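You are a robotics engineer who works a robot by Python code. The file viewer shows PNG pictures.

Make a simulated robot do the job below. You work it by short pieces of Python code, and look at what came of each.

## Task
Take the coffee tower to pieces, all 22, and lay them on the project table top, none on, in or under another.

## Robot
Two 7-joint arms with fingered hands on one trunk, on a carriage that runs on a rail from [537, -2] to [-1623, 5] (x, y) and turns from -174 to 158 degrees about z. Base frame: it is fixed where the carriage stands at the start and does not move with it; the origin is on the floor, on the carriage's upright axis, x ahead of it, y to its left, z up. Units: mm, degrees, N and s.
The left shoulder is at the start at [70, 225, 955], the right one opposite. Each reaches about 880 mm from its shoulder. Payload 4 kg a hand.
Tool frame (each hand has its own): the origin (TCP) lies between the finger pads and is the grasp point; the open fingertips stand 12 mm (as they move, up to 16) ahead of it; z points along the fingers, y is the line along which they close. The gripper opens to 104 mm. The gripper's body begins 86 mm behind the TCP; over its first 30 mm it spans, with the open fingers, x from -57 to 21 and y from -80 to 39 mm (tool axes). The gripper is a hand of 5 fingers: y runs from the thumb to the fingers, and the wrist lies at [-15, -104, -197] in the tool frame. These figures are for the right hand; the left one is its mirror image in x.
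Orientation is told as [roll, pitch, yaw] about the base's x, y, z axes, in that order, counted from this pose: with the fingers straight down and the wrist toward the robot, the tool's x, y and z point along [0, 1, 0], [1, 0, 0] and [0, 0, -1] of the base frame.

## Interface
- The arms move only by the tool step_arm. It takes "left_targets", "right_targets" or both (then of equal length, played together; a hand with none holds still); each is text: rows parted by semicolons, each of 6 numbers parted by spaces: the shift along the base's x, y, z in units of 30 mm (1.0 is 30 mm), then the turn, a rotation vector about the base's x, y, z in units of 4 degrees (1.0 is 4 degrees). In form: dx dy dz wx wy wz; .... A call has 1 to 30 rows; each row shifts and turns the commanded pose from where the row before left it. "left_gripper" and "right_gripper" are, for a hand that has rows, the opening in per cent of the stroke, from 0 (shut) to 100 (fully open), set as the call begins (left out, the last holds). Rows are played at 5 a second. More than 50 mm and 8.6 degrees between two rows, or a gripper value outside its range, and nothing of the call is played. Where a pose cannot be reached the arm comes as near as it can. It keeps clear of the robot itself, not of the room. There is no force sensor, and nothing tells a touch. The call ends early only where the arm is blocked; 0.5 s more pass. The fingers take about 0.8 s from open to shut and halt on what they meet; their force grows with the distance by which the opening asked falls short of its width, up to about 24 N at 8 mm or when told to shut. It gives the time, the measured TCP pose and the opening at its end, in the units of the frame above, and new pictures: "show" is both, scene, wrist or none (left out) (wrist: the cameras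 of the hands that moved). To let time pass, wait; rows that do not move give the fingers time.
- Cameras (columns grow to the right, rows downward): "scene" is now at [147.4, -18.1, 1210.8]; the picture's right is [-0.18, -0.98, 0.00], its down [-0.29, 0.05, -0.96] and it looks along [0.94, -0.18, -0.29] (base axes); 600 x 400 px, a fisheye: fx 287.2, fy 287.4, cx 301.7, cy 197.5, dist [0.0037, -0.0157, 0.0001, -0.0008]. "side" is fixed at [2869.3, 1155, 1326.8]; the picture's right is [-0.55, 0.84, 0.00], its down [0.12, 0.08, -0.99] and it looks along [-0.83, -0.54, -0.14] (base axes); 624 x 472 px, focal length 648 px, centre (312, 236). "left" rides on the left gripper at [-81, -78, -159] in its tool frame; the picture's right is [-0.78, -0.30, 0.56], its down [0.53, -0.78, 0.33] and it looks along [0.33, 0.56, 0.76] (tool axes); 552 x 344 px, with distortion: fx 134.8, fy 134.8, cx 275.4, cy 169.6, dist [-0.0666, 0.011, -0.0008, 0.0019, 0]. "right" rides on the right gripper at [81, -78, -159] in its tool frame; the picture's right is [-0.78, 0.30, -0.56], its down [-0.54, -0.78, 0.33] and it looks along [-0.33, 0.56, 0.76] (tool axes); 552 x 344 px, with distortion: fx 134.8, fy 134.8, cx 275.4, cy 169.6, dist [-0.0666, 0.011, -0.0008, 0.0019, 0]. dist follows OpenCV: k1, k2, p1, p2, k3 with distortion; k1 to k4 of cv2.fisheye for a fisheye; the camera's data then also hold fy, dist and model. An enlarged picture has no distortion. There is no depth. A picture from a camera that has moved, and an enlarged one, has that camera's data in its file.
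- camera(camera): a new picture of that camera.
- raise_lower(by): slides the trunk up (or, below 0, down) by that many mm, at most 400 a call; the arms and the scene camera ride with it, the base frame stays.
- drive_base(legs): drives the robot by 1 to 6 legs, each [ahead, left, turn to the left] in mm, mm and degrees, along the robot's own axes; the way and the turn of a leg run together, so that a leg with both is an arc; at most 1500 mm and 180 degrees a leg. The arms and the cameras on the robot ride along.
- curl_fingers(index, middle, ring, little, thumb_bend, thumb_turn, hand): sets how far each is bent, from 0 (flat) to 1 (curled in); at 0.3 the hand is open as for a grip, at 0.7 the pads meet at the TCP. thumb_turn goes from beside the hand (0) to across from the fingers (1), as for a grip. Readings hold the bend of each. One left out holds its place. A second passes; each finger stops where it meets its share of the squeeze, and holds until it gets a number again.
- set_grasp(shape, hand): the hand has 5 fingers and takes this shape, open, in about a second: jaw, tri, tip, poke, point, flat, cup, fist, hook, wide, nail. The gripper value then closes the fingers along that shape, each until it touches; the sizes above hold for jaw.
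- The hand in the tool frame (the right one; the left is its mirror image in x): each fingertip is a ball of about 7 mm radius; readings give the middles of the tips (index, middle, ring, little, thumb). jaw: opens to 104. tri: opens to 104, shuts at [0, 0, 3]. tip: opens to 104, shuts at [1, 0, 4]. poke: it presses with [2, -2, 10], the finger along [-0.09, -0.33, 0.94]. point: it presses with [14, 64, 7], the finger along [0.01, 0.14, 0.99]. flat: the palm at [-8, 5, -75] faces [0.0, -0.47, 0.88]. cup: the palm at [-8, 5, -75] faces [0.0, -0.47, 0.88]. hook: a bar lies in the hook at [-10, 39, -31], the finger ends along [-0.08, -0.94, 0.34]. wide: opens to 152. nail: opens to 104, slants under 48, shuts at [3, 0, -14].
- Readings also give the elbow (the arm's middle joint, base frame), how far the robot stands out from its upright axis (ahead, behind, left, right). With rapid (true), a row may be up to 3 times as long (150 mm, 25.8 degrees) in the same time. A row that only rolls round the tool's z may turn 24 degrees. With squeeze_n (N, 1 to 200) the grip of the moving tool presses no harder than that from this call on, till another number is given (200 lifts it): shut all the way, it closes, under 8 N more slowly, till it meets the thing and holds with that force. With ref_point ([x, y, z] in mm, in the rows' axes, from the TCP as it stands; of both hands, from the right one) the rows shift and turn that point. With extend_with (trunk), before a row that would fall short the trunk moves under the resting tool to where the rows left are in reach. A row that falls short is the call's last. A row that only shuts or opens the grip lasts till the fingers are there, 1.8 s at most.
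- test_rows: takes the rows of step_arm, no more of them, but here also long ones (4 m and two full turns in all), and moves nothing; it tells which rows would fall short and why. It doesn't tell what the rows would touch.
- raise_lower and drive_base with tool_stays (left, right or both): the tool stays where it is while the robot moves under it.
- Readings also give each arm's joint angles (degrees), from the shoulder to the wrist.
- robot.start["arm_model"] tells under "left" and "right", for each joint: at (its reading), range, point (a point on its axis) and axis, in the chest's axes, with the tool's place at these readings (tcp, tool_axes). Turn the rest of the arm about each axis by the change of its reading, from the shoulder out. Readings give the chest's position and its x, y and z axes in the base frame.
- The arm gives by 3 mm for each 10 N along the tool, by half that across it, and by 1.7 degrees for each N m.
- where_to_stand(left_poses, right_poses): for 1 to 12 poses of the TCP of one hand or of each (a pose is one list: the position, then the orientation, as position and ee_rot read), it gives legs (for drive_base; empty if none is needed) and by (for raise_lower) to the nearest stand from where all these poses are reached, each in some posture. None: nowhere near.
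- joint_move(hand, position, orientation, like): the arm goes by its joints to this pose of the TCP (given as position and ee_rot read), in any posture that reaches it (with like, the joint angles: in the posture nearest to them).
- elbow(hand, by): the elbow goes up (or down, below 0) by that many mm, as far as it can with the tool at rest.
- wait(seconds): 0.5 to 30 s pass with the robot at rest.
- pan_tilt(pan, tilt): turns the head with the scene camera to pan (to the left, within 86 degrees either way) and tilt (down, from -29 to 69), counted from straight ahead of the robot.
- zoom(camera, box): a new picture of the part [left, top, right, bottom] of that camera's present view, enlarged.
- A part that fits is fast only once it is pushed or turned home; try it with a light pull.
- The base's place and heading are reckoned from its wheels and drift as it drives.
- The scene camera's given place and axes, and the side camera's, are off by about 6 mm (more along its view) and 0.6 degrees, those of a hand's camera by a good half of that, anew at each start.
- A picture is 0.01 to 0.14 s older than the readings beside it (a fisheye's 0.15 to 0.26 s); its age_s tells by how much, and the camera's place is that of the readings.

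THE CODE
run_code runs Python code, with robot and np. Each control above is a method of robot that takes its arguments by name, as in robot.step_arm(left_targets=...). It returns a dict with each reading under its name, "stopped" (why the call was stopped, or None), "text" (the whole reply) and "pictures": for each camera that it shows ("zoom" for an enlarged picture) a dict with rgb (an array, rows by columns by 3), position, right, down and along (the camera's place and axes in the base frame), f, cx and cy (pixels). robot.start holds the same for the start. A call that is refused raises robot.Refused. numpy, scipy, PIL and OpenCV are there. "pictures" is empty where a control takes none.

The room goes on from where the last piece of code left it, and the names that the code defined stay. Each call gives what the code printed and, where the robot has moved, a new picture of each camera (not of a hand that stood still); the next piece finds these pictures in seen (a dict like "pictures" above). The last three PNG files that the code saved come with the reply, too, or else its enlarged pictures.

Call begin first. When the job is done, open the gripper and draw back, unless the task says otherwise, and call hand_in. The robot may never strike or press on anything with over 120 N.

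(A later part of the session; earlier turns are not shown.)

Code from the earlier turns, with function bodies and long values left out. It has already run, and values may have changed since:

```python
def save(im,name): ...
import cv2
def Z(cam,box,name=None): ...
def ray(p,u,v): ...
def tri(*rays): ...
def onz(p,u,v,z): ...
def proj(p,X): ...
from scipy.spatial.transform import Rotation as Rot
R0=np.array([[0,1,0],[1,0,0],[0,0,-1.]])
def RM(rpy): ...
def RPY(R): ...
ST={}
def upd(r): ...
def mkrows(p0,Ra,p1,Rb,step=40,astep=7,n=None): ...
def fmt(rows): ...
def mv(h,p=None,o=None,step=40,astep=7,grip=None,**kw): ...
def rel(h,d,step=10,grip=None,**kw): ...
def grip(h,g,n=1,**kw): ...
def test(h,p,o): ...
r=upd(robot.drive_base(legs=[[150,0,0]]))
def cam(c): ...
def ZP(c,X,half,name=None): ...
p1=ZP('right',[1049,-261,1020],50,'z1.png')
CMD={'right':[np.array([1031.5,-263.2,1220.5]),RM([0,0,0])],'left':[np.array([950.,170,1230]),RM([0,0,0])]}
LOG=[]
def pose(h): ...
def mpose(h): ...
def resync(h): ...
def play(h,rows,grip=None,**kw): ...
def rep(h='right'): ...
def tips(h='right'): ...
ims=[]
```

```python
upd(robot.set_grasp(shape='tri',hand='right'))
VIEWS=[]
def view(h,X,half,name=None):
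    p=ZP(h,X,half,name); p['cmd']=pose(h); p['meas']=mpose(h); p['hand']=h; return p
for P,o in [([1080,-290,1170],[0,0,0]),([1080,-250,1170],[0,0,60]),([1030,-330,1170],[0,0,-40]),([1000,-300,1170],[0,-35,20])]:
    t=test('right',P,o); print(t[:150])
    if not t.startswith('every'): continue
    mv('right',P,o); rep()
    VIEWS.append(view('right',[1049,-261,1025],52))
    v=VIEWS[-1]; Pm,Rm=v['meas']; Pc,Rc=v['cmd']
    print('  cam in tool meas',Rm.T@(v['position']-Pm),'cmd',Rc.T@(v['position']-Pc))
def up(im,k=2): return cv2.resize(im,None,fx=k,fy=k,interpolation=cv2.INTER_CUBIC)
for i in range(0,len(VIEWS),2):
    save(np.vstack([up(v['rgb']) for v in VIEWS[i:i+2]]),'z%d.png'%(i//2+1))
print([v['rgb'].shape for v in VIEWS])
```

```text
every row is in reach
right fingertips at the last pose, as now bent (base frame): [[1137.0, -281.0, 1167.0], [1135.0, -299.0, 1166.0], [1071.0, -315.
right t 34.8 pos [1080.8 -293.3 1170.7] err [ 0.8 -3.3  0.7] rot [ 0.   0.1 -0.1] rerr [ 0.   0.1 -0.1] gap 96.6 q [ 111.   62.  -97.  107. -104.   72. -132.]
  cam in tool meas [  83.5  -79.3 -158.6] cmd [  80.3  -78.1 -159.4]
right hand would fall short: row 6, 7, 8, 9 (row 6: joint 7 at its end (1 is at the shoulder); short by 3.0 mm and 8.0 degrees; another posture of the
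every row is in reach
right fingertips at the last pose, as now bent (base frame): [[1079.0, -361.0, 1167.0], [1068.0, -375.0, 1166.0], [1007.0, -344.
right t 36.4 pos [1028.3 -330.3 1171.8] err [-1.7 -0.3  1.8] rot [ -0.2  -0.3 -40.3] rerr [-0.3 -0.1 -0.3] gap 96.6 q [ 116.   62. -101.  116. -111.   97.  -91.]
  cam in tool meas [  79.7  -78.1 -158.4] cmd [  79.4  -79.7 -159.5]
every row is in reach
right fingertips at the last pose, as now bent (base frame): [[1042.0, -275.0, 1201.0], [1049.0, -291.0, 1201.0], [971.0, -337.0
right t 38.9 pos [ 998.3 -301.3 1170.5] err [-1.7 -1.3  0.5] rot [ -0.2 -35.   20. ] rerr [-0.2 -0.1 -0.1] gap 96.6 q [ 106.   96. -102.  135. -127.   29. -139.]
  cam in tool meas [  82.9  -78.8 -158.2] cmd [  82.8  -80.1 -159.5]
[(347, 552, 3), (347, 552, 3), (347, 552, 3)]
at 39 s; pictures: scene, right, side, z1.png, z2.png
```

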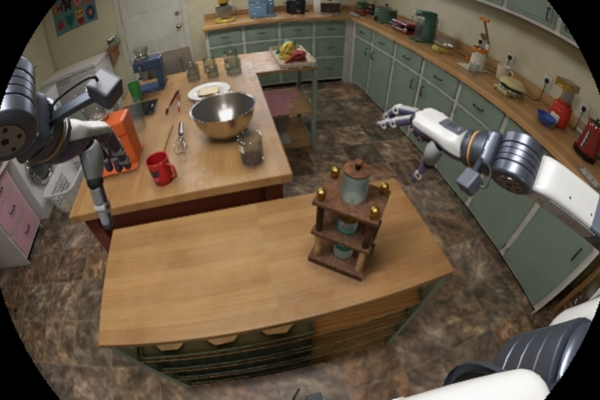

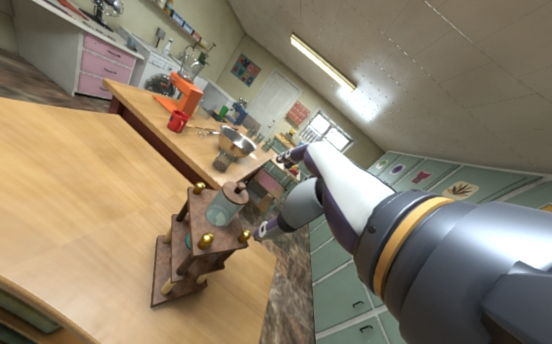

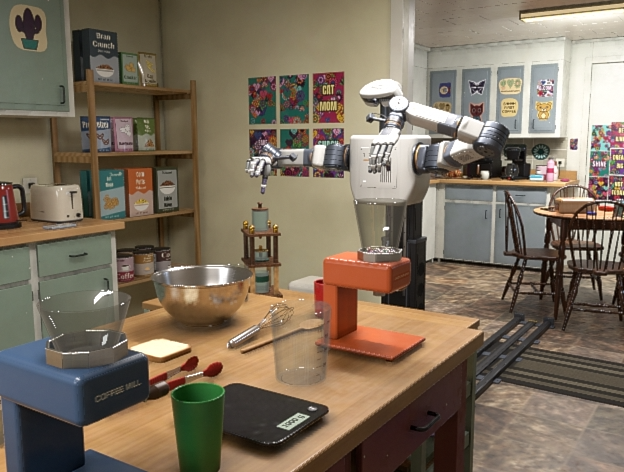

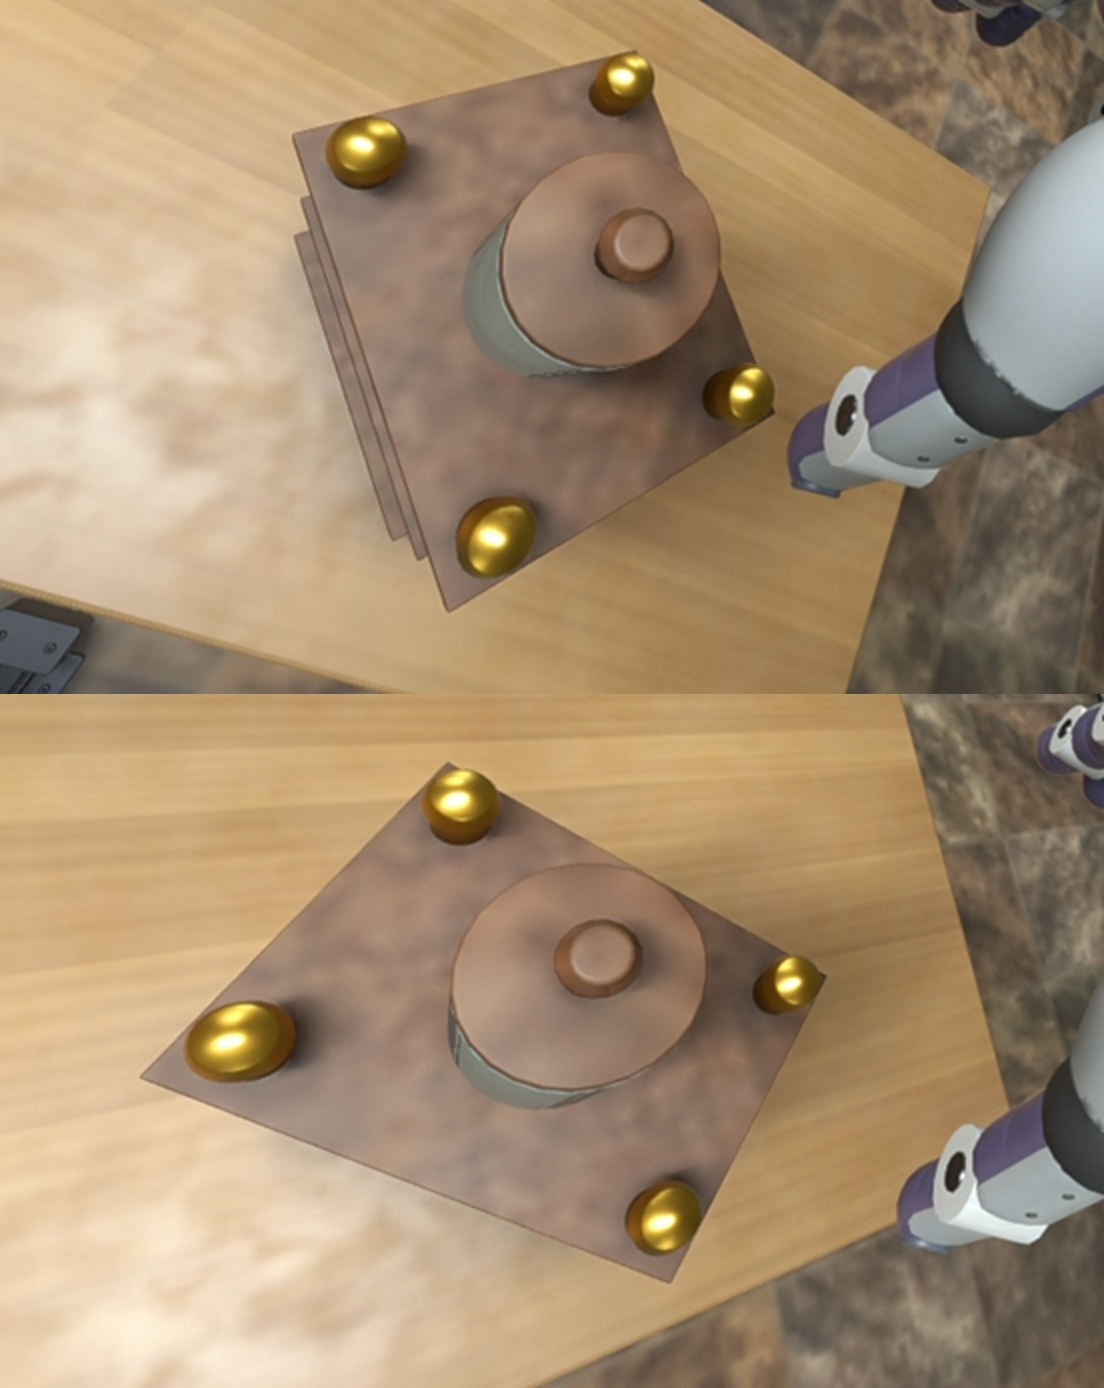

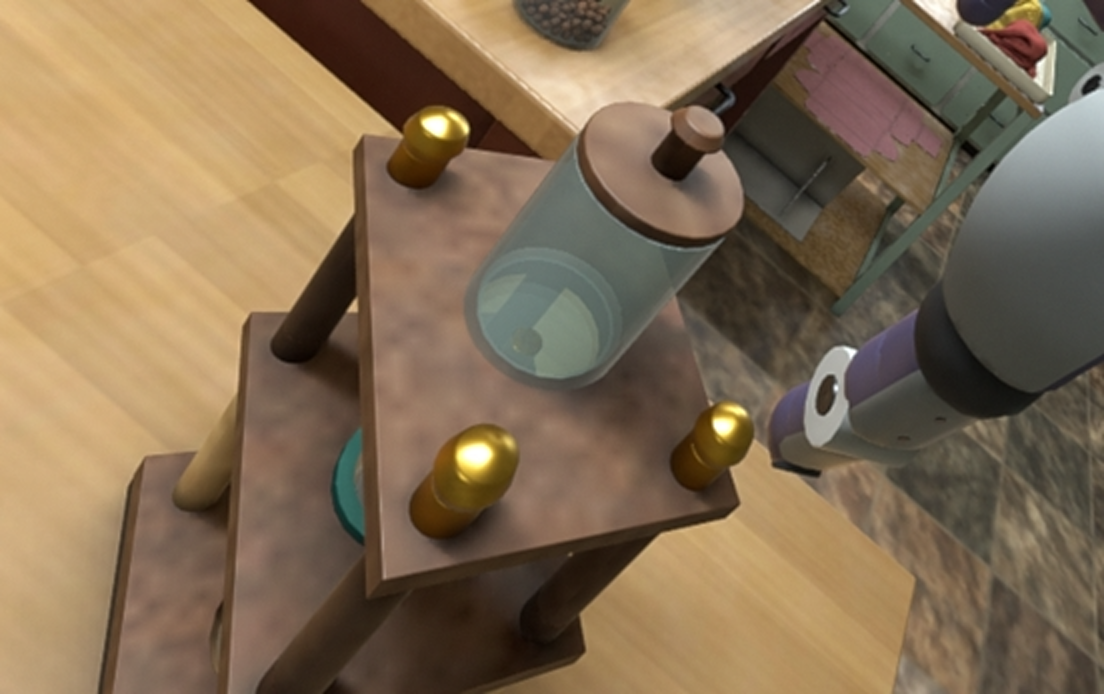

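```python
print(test('right',[990,-150,1170],[0,0,30])[:200])
mv('right',[1010,-200,1200],[20,-10,25]); rep()
VIEWS.append(view('right',[1049,-261,1025],52))
mv('right',[950,-400,1220],[0,0,0]); rep()
upd(robot.pan_tilt(pan=-25,tilt=50))
sc=ZP('scene',[1049,-261,950],65)
save(up(VIEWS[-1]['rgb']),'z1.png'); save(up(sc['rgb']),'z2.png')
print(np.mean([l[2] for l in LOG if l[0]=='right'][-6:],0))
```

```text
every row is in reach
right fingertips at the last pose, as now bent (base frame): [[1034.0, -114.0, 1167.0], [1044.0, -129.0, 1166.0], [994.0, -176.0, 1225.0], [1000.0, -185.0, 1232.0], [937.0, -180.
right t 42.5 pos [1008.  -200.1 1201. ] err [-2.  -0.1  1. ] rot [ 19.8 -10.1  25.2] rerr [-0.1 -0.2  0.2] gap 96.6 q [ 113.   72.  -97.  117.  -77.   49. -154.]
right t 44.3 pos [ 949.3 -398.1 1218.4] err [-0.7  1.9 -1.6] rot [0.  0.  0.2] rerr [-0.  -0.   0.2] gap 96.6 q [ 120.   88.  -90.  120.  -93.   84. -148.]
[-1.  -0.7  0.4]
at 45 s; pictures: scene, right, side, z1.png, z2.png
```

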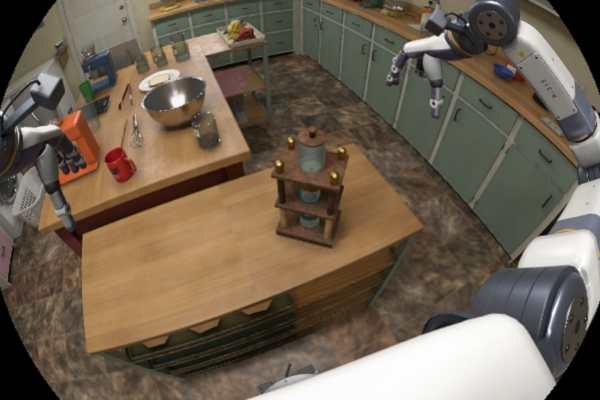

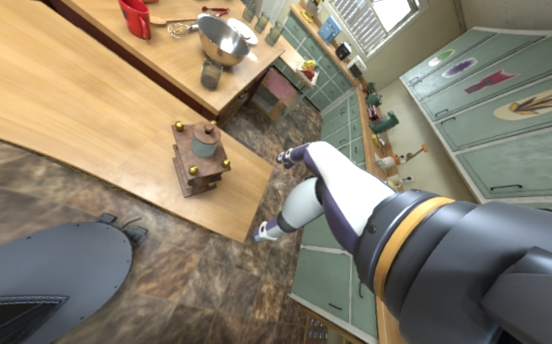

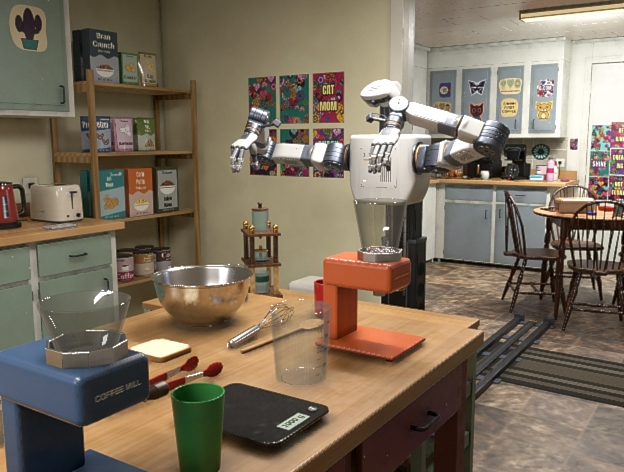

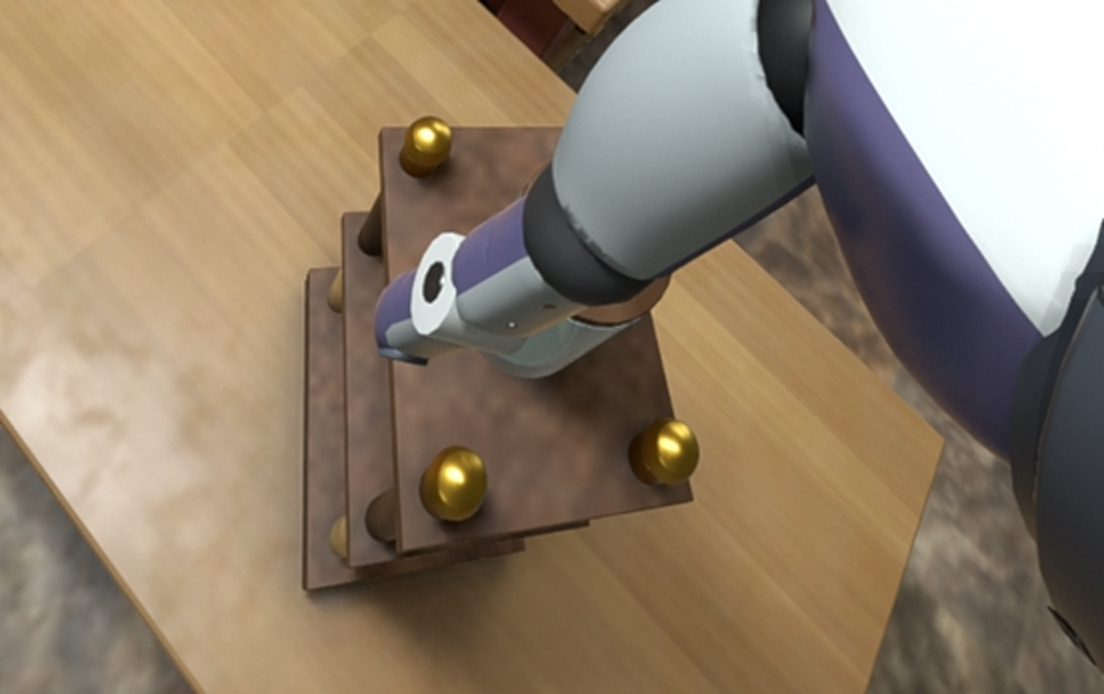

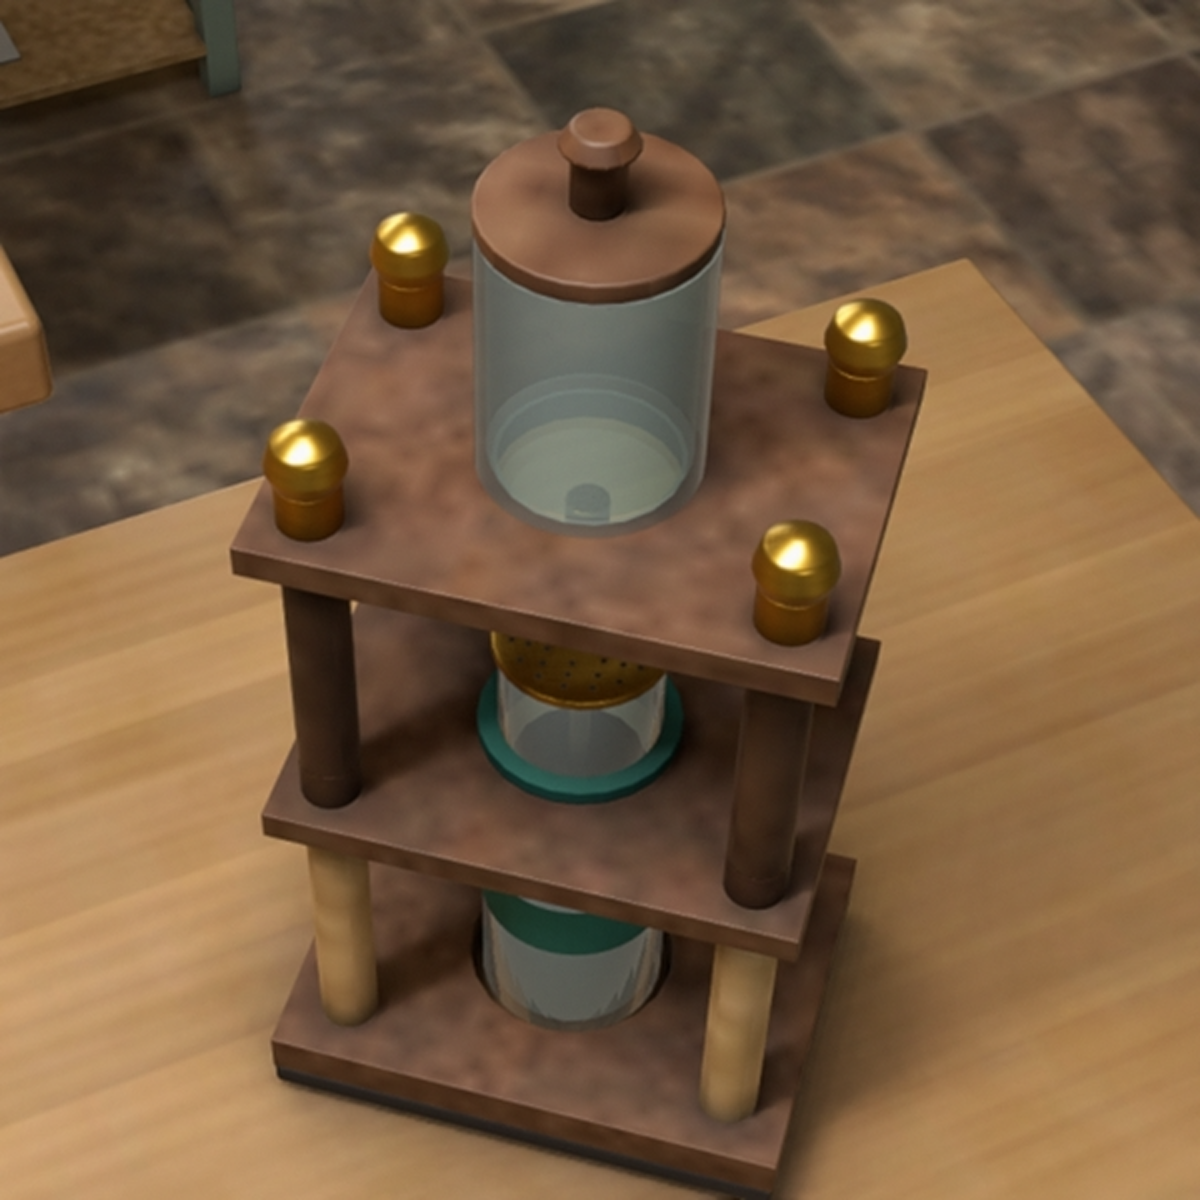

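```python
from scipy.optimize import least_squares
OBS=[{'tL':(294,134),'tF':(636,51),'tR':(774,412),'tN':(450,611),'k':(641,243),'mL':(303,199),'bL':(297,236),'mN':(419,560),'bN':(394,540),'T':(989,189)},
{'tL':(447,68),'tF':(826,283),'tR':(671,588),'tN':(141,383),'k':(602,259)},
{'tL':(365,137),'tN':(383,581),'tR':(738,503),'k':(699,126),'mL':(252,313),'bL':(147,457),'T':(916,577),'mR':(584,648)},
{'tL':(383,128),'tN':(401,552),'tR':(692,499),'mL':(345,213),'mN':(350,566),'bL':(310,269),'bN':(307,589),'T':(944,440)}]
SOBS={'tL':(231,548),'tN':(838,681),'tR':(926,370),'k':(600,127),'mL':(263,815),'mN':(799,943),'mR':(880,641),'bL':(273,1040),'bN':(777,1168),'bR':(856,859),'T':(967,260)}
def camR(p): return np.stack([p['right'],p['down'],p['along']],1)
Rct=Rot.from_matrix([v['cmd'][1].T@camR(v) for v in VIEWS]).mean().as_matrix()
OFF=np.array([-0.8,-0.6,0.2])
def withpose(p,t,R):
    q=dict(p); q['position']=t; q['right'],q['down'],q['along']=R.T; return q
def pts(m):
    cx,cy,ang,A,B,zt,zm,Ab,Bb,zb,zk,Tx,Ty,Tz=m
    u=np.array([np.cos(np.radians(ang)),np.sin(np.radians(ang)),0]); w=np.array([u[1],-u[0],0]); c=np.array([cx,cy,0]); ez=np.array([0,0,1.])
    D={'k':c+ez*zk,'T':np.array([Tx,Ty,Tz])}
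    for n,(s,t) in {'L':(1,-1),'F':(1,1),'R':(-1,1),'N':(-1,-1)}.items():
        D['t'+n]=c+s*A*u+t*B*w+ez*zt; D['m'+n]=c+s*A*u+t*B*w+ez*zm; D['b'+n]=c+s*Ab*u+t*Bb*w+ez*zb
    return D
def res(x,show=False):
    m=x[:14]; dt=x[14:17]; dr=x[17:20]; st=x[20:23]; sr=x[23:26]; pv=x[26:].reshape(-1,6)
    D=pts(m); out=[dt/3,dr/0.35,st/6,sr/0.6]
    for v,ob,e in zip(VIEWS,OBS,pv):
        P,R=v['cmd']; P=P+OFF+e[:3]; R=Rot.from_rotvec(e[3:],degrees=True).as_matrix()@R
        q=withpose(v,P+R@(np.array([81,-78.5,-159])+dt),R@Rct@Rot.from_rotvec(dr,degrees=True).as_matrix())
        er=proj(q,[D[k] for k in ob])-(np.array(list(ob.values()))-0.5)/2
        out+= [er.ravel()/0.7,e[:3]/0.6,e[3:]/0.12]
        if show: print(np.abs(er).max(),e)
    q=withpose(sc,sc['position']+st,camR(sc)@Rot.from_rotvec(sr,degrees=True).as_matrix())
    er=proj(q,[D[k] for k in SOBS])-(np.array(list(SOBS.values()))-0.5)/2
    if show: print(np.abs(er).max())
    out.append(er.ravel()/0.7)
    return np.concatenate(out)
x0=np.r_[1049,-261,48.5,77,59,1007,897,80,62,786,1108,1319,-582,760,np.zeros(12+24)]
sol=least_squares(res,x0); res(sol.x,True)
sd=np.sqrt(np.diag(np.linalg.inv(sol.jac.T@sol.jac)))
np.set_printoptions(precision=2)
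print(sol.cost,sol.x[:14],sd[:14],sol.x[14:26],sd[14:26],sep='\n')
```

```text
29.759954514446918 [-16.2 -10.7  -7.7   3.6   1.6 -11.3]
104.11206370884264 [19.8 -0.4 21.9 -1.2  1.5 27.1]
34.76811586642762 [ 4.   9.9 -3.6  2.4 -0.4 -7.8]
20.48224229974042 [-8.6  1.4 -9.3  1.1  1.7 -7.8]
18.48079708311525
95599.79923502679
[1025.88 -308.23   29.2    52.99   46.92 1061.    997.92   52.93   44.4   931.49 1128.63 1169.88 -562.36  943.81]
[1.15 1.62 0.2  0.34 0.3  1.47 1.75 0.37 0.34 2.11 1.33 2.66 3.09 3.02]
[ -36.94  -29.1    15.72    4.17    8.11   -2.45  108.3   -19.4  -127.76    8.62    9.02   10.8 ]
[1.52 1.18 1.43 0.14 0.15 0.13 2.03 2.38 1.92 0.15 0.15 0.15]
at 45 s; pictures: none, as the robot has not moved
```

```python
OBS[1]={'tF':(447,68),'tR':(826,283),'tN':(671,588),'tL':(141,383),'k':(602,259)}
sol=least_squares(res,x0); res(sol.x,True)
sd=np.sqrt(np.diag(np.linalg.inv(sol.jac.T@sol.jac)))
print(sol.cost,sol.x[:14],sd[:14],sol.x[14:26],sd[14:26],sep='\n')
```

```text
0.6899137327417293 [ 0.44 -0.52  0.12  0.02 -0.01  0.  ]
1.2557359072927738 [-0.02  0.52 -0.45 -0.05 -0.12 -0.1 ]
1.0736963829447177 [-0.24  0.07  0.51 -0.01  0.07 -0.05]
1.0394539847965234 [-0.24 -0.09 -0.21 -0.05 -0.03  0.14]
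0.6300790326511105
21.138797310617306
[1056.36 -251.52   48.86   77.25   57.27 1008.28  900.68   81.17   61.33  789.24 1110.55 1327.22 -569.78  761.48]
[0.93 1.05 0.19 0.48 0.36 1.68 2.24 0.56 0.46 2.99 1.44 4.55 3.67 5.73]
[-0.48 -1.97 -1.05  0.03  0.02  0.06  6.35  1.66  3.26 -0.27 -0.41 -0.31]
[1.07 0.94 1.62 0.13 0.13 0.14 2.55 2.14 2.66 0.14 0.13 0.15]
at 45 s; pictures: none, as the robot has not moved
```

```python
X=sol.x
HT=np.array([81,-78.5,-159])+X[14:17]; HR=Rct@Rot.from_rotvec(X[17:20],degrees=True).as_matrix()
SCP=sc['position']+X[20:23]; SCR=camR(sc)@Rot.from_rotvec(X[23:26],degrees=True).as_matrix()
CMD['right'][0]+=OFF
for v in VIEWS: v['cmd']=(v['cmd'][0]+OFF,v['cmd'][1])
def calv(v):
    P,R=v['cmd']; return withpose(v,P+R@HT,R@HR)
def hview(X,half,name=None,k=2):
    v=calv(view('right',X,half))
    if name: save(up(v['rgb'],k),name)
    return v
def sview(X,half,name=None,k=1):
    v=ZP('scene',X,half); d=v['position']-sc['position']
    if np.linalg.norm(d)>7: print('scene camera moved',d)
    v=withpose(v,SCP,SCR)
    if name: save(up(v['rgb'],k),name)
    return v
C=np.array([X[0],X[1],0]); ANG=X[2]; U=np.array([np.cos(np.radians(ANG)),np.sin(np.radians(ANG)),0]); W=np.array([U[1],-U[0],0]); EZ=np.array([0,0,1.])
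def T(u,w,z): return C+u*U+w*W+z*EZ
def toT(P): P=np.array(P)-C; return np.array([P@U,P@W,P[2]])
def circ(c,r,n=60,ax=None):
    t=np.linspace(0,2*np.pi,n)
    if ax is None: return np.array(c)+r*np.stack([np.cos(t),np.sin(t),0*t],1)
    ax=np.array(ax,float)/np.linalg.norm(ax); e1=np.cross(ax,[0.3,0.5,0.81]); e1/=np.linalg.norm(e1); e2=np.cross(ax,e1)
    return np.array(c)+r*(np.outer(np.cos(t),e1)+np.outer(np.sin(t),e2))
def over(v,curves,k=2,col=(0,255,255)):
    im=up(v['rgb'],k).copy()
    for c in curves:
        q=(proj(v,c)+0.5)*k-0.5
        if len(q)==1: cv2.drawMarker(im,tuple(np.round(q[0]).astype(int)),(255,0,0),cv2.MARKER_CROSS,10,1)
        else: cv2.polylines(im,[np.round(q*16).astype(np.int32)],False,col,1,cv2.LINE_AA,4)
    return im
def px(u,v,k=2): return ((u+0.5)/k-0.5,(v+0.5)/k-0.5)
s=withpose(sc,SCP,SCR); V=[calv(v) for v in VIEWS]
for n,rs in {'L':[(s,306,460),(V[0],367,152),(V[1],240,347),(V[2],436,135)],'F':[(s,409,252),(V[0],629,78),(V[1],461,108)],'R':[(s,866,338),(V[0],750,394),(V[1],797,287),(V[2],724,432)],'N':[(s,796,564),(V[0],496,537),(V[1],667,524),(V[2],476,465)]}.items():
    P,e=tri(*[ray(v,*px(a,b)) for v,a,b in rs]); print(n,P,toT(P),e)
cur=[]
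for su in(1,-1):
    for sw in(1,-1):
        cur+=[circ(T(62*su,42*sw,1008.3),9),circ(T(62*su,42*sw,1028),10.5)]
cur+=[circ(T(0,0,1106),9.5),circ(T(0,0,1088),29),circ(T(0,0,1008.3),29),circ(T(0,0,1088),7)]
save(over(s,cur),'z1.png'); save(over(V[2],cur),'z2.png')
sd=Z('side',[232,195,292,250]); save(up(sd['rgb']),'z3.png')
```

```text
L [1064.2  -177.72 1029.97] [  60.73  -42.65 1029.97] [0.3 0.5 0.3 0.5]
F [1128.57 -232.49 1028.13] [  61.83   41.86 1028.13] [0.1 0.8 0.7]
R [1047.16 -326.18 1029.47] [ -62.29   42.19 1029.47] [1.1 0.1 1.4 0.8]
N [ 983.66 -270.19 1029.48] [ -61.89  -42.47 1029.48] [0.5 1.  1.  0.7]
at 47 s; pictures: z1.png, z2.png, z3.png
```

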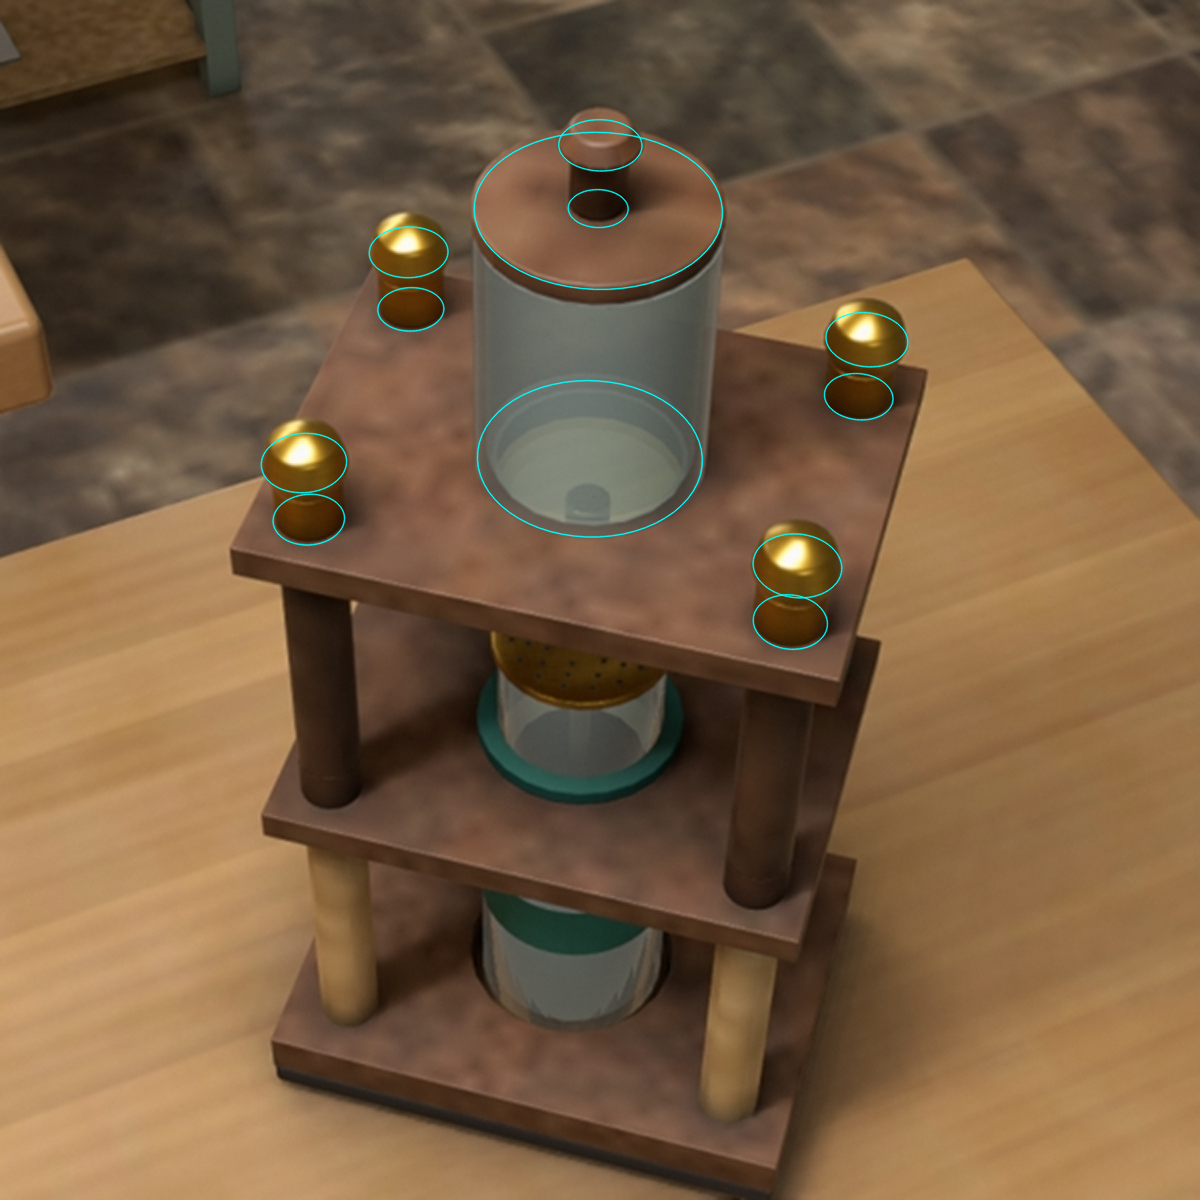

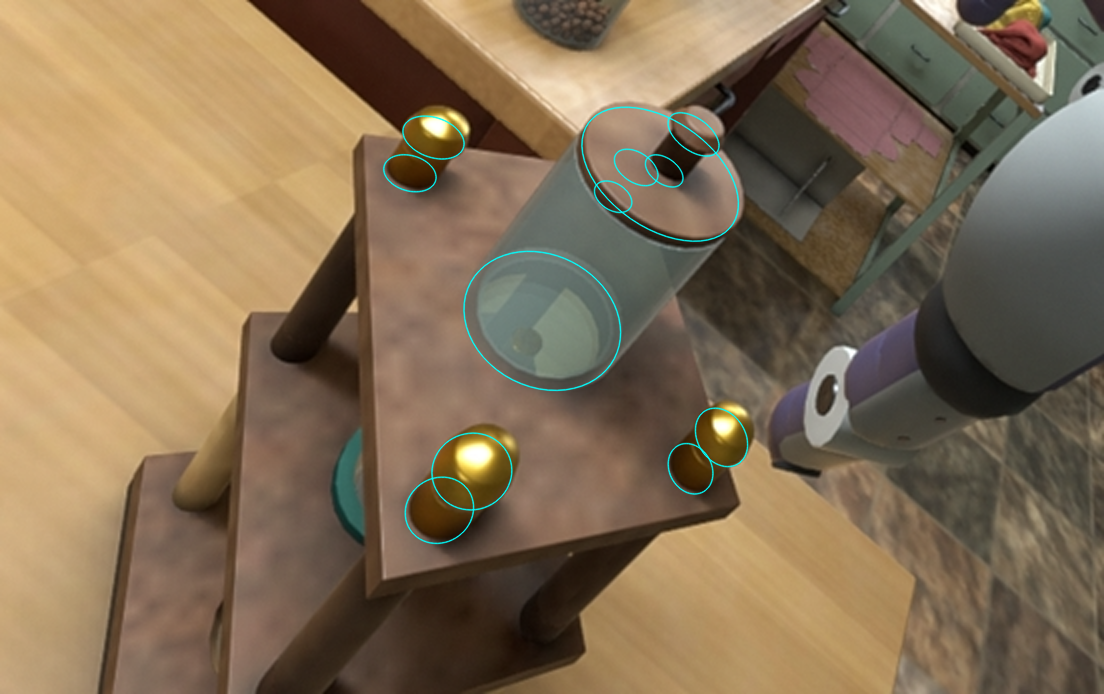

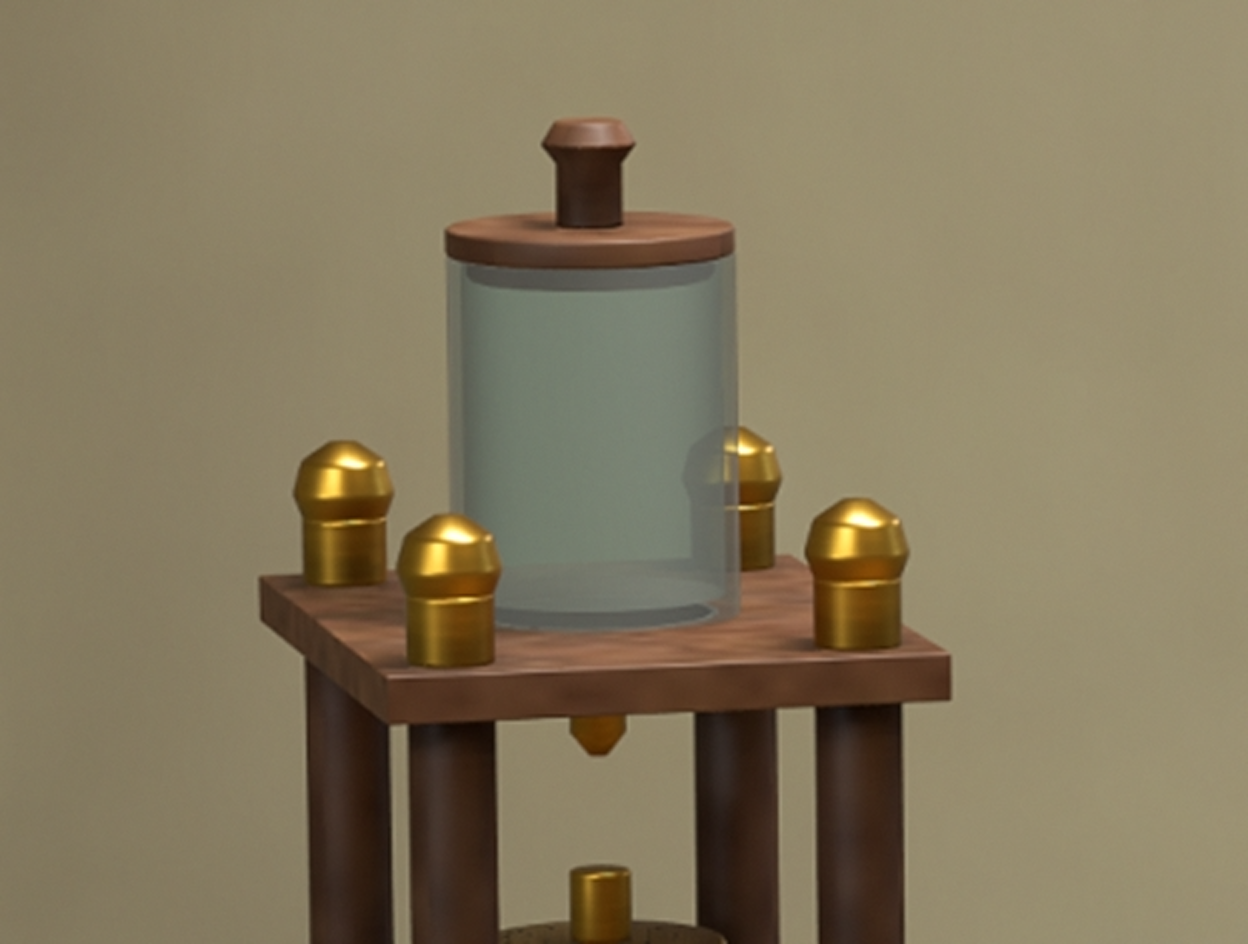

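```python
def both(X,name='z1.png',hh=40,sh=50,curves=[]):
    global LH,LS
    LH=hview(X,hh); LS=sview(X,sh)
    A=over(LH,curves,2); B=over(LS,curves,1); B=cv2.resize(B,(int(B.shape[1]*A.shape[0]/B.shape[0]),A.shape[0]))
    save(np.hstack([A,B]),name)
mv('right',T(0,0,1170),[0,0,0],grip=42); rep()
mv('right',T(0,0,1125),step=15)
mv('right',T(0,0,1104),step=7); rep(); tips()
both(T(0,0,1100),curves=[circ(T(0,0,1106),9.5),[T(0,0,1110.5)]])
p=Z('side',[232,170,292,230],'z2.png')
```

```text
right t 50.9 pos [1056.2 -251.  1169.2] err [-0.16  0.52 -0.8 ] rot [0.  0.2 0.2] rerr [-0.   0.2  0.2] gap 37.2 q [ 116.   59. -101.  113. -103.   74. -124.]
right t 53.1 pos [1056.  -252.1 1103.8] err [-0.36 -0.58 -0.2 ] rot [0.  0.1 0.2] rerr [-0.   0.1  0.2] gap 42.5 q [ 109.   61. -104.  116. -112.   68. -119.]
   tri 42.5 [[7.5, 29.4, 3.5], [-7.5, 28.7, 4.5], [-25.6, -7.4, -54.9], [-36.8, -8.0, -62.2], [-0.6, -30.5, 3.6]] [0.53, 0.53, 0.95, 0.96, 0.54, 1.0]
at 53 s; pictures: scene, right, side, z1.png, z2.png
```

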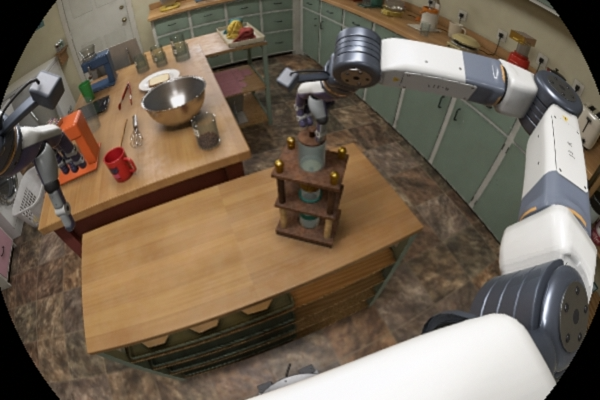

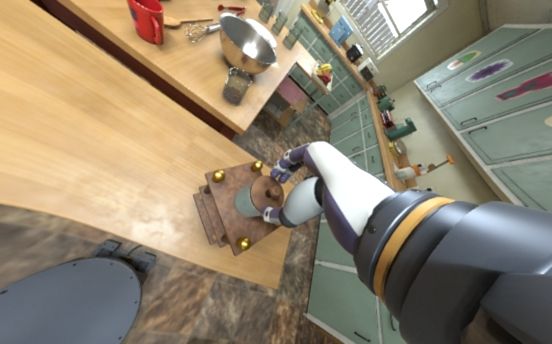

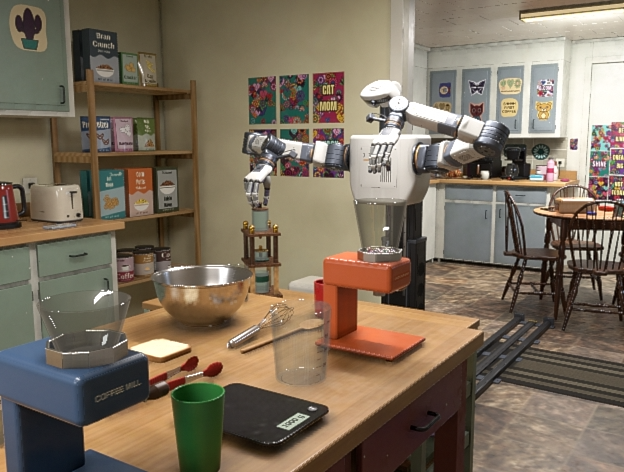

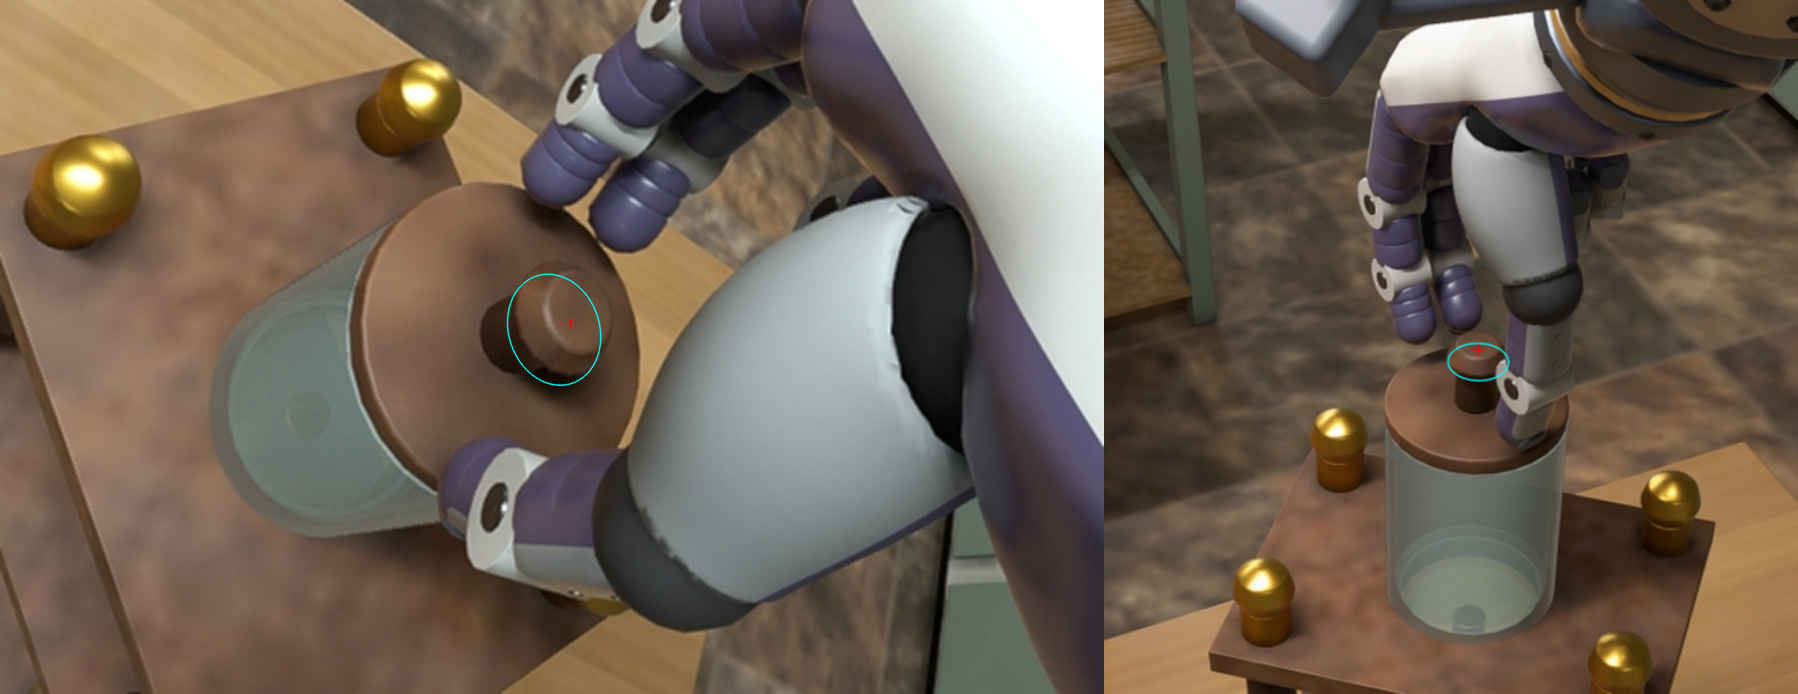

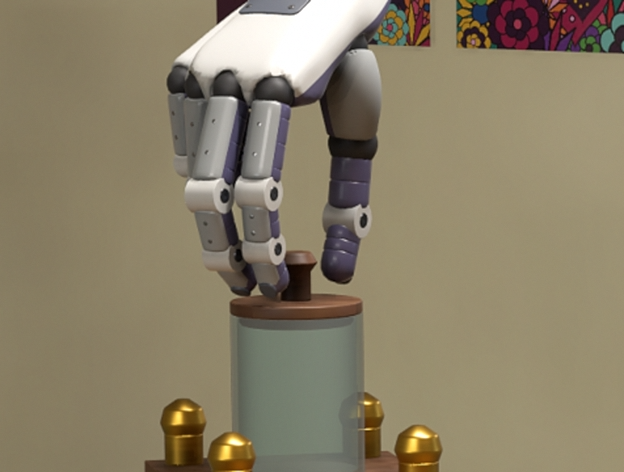

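```python
rel('right',[1.5,-0.3,-0.5])
grip('right',0,2,squeeze_n=10); rep(); tips()
rel('right',[0,0,20],step=4); rep(); tips()
both(T(0,0,1100))
p=Z('side',[232,170,292,230],'z2.png')
```

```text
right t 56.0 pos [1056.9 -251.9 1104.4] err [-0.96 -0.08  0.9 ] rot [0.  0.1 0.2] rerr [-0.   0.1  0.2] gap 6.3 q [ 109.   61. -105.  116. -112.   67. -119.]
   tri 6.3 [[9.4, 12.8, 3.5], [-8.1, 7.8, 2.3], [-24.3, -6.8, -61.4], [-36.3, -7.9, -68.4], [-1.0, -8.9, 3.2]] [0.65, 0.7, 0.99, 1.0, 0.69, 1.0]
right t 57.4 pos [1056.5 -251.5 1123.9] err [-1.36  0.32  0.4 ] rot [0.  0.  0.3] rerr [-0.  -0.   0.3] gap 7.0 q [ 111.   60. -103.  116. -110.   69. -121.]
   tri 7.0 [[9.4, 12.8, 3.5], [-8.1, 7.8, 2.3], [-25.0, -4.2, -66.5], [-36.9, -5.5, -70.9], [0.5, -7.8, 2.0]] [0.65, 0.7, 1.0, 1.0, 0.68, 1.0]
at 57 s; pictures: scene, right, side, z1.png, z2.png
```

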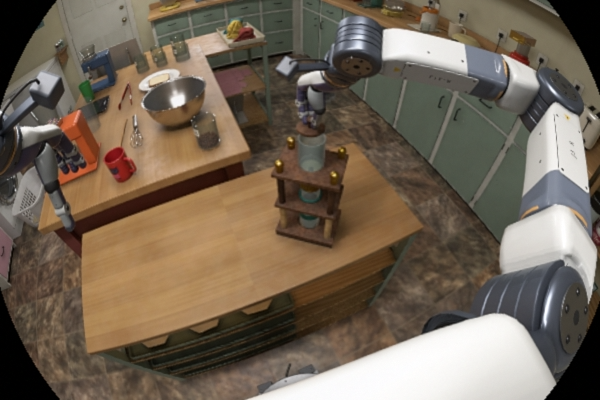

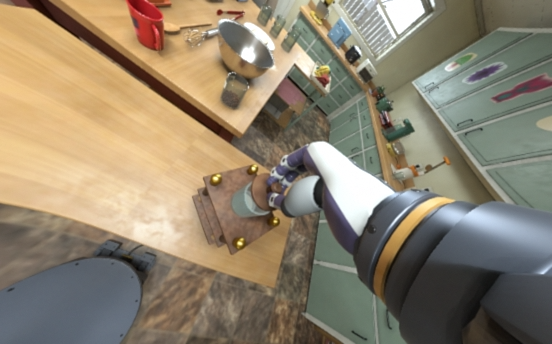

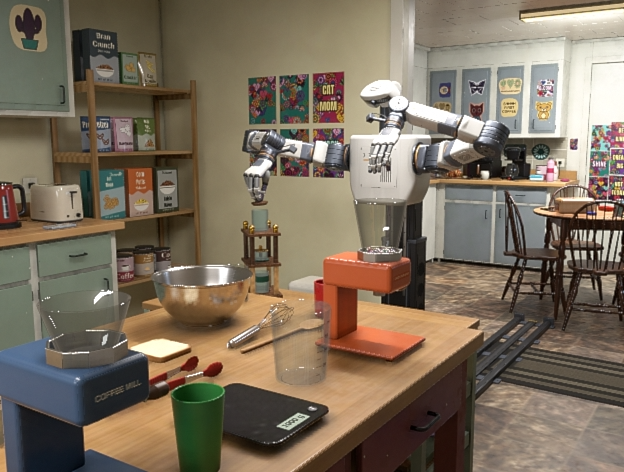

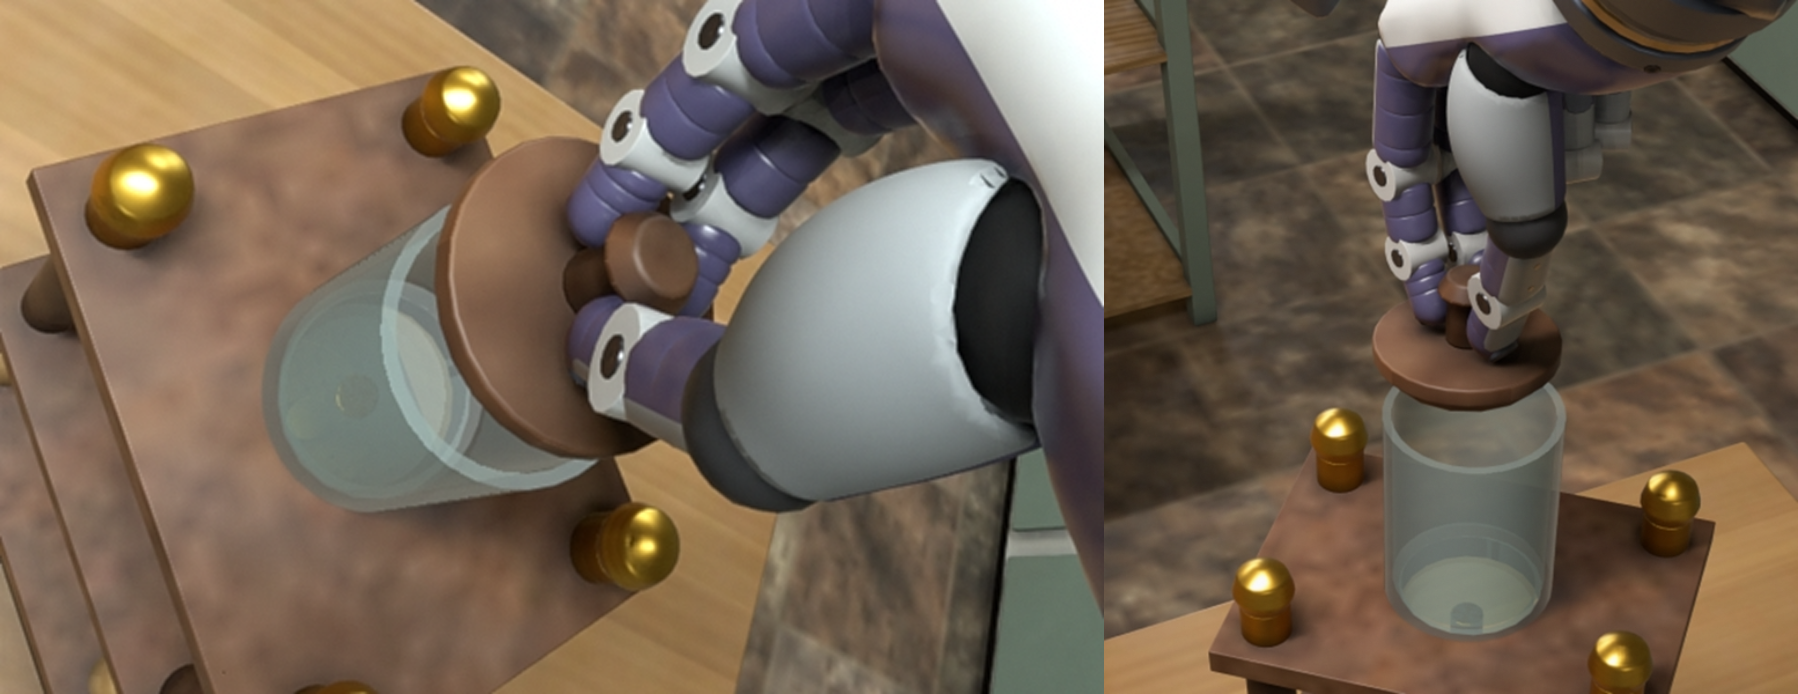

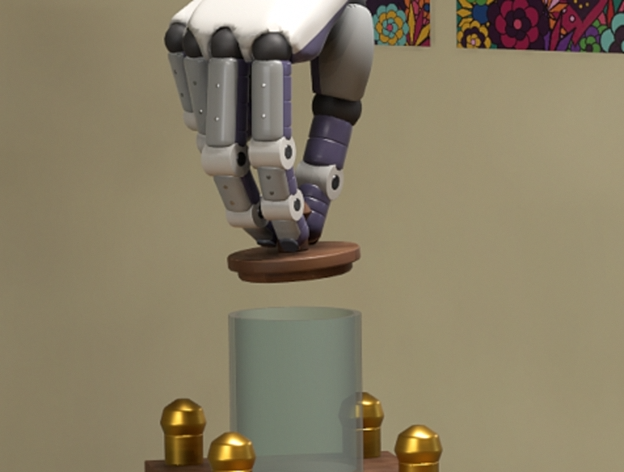

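```python
TZ=761.3
rel('right',[0,0,30],step=15)
mv('right',[1110,-495,1150],step=30)
mv('right',[1110,-495,830],step=35); rep(); print(ST['right_elbow'],ST['chest position'])
mv('right',[1110,-495,793],step=10); rep()
both([1110,-495,775],curves=[circ([1110,-495,TZ],24)])
```

```text
right t 63.0 pos [1108.3 -494.1  829.3] err [-1.7  0.9 -0.7] rot [0.  0.1 0.3] rerr [-0.   0.1  0.3] gap 5.6 q [  76.   62. -112.   70.  -95.   19. -164.]
[741.4, -517.2, 1206.3] [503.8, -1.7, 1256.7]
right t 64.2 pos [1108.5 -495.3  790.8] err [-1.5 -0.3 -2.2] rot [0.  0.1 0.3] rerr [-0.   0.1  0.3] gap 5.6 q [  71.   59. -111.   64.  -91.   15. -168.]
at 64 s; pictures: scene, right, side, z1.png
```

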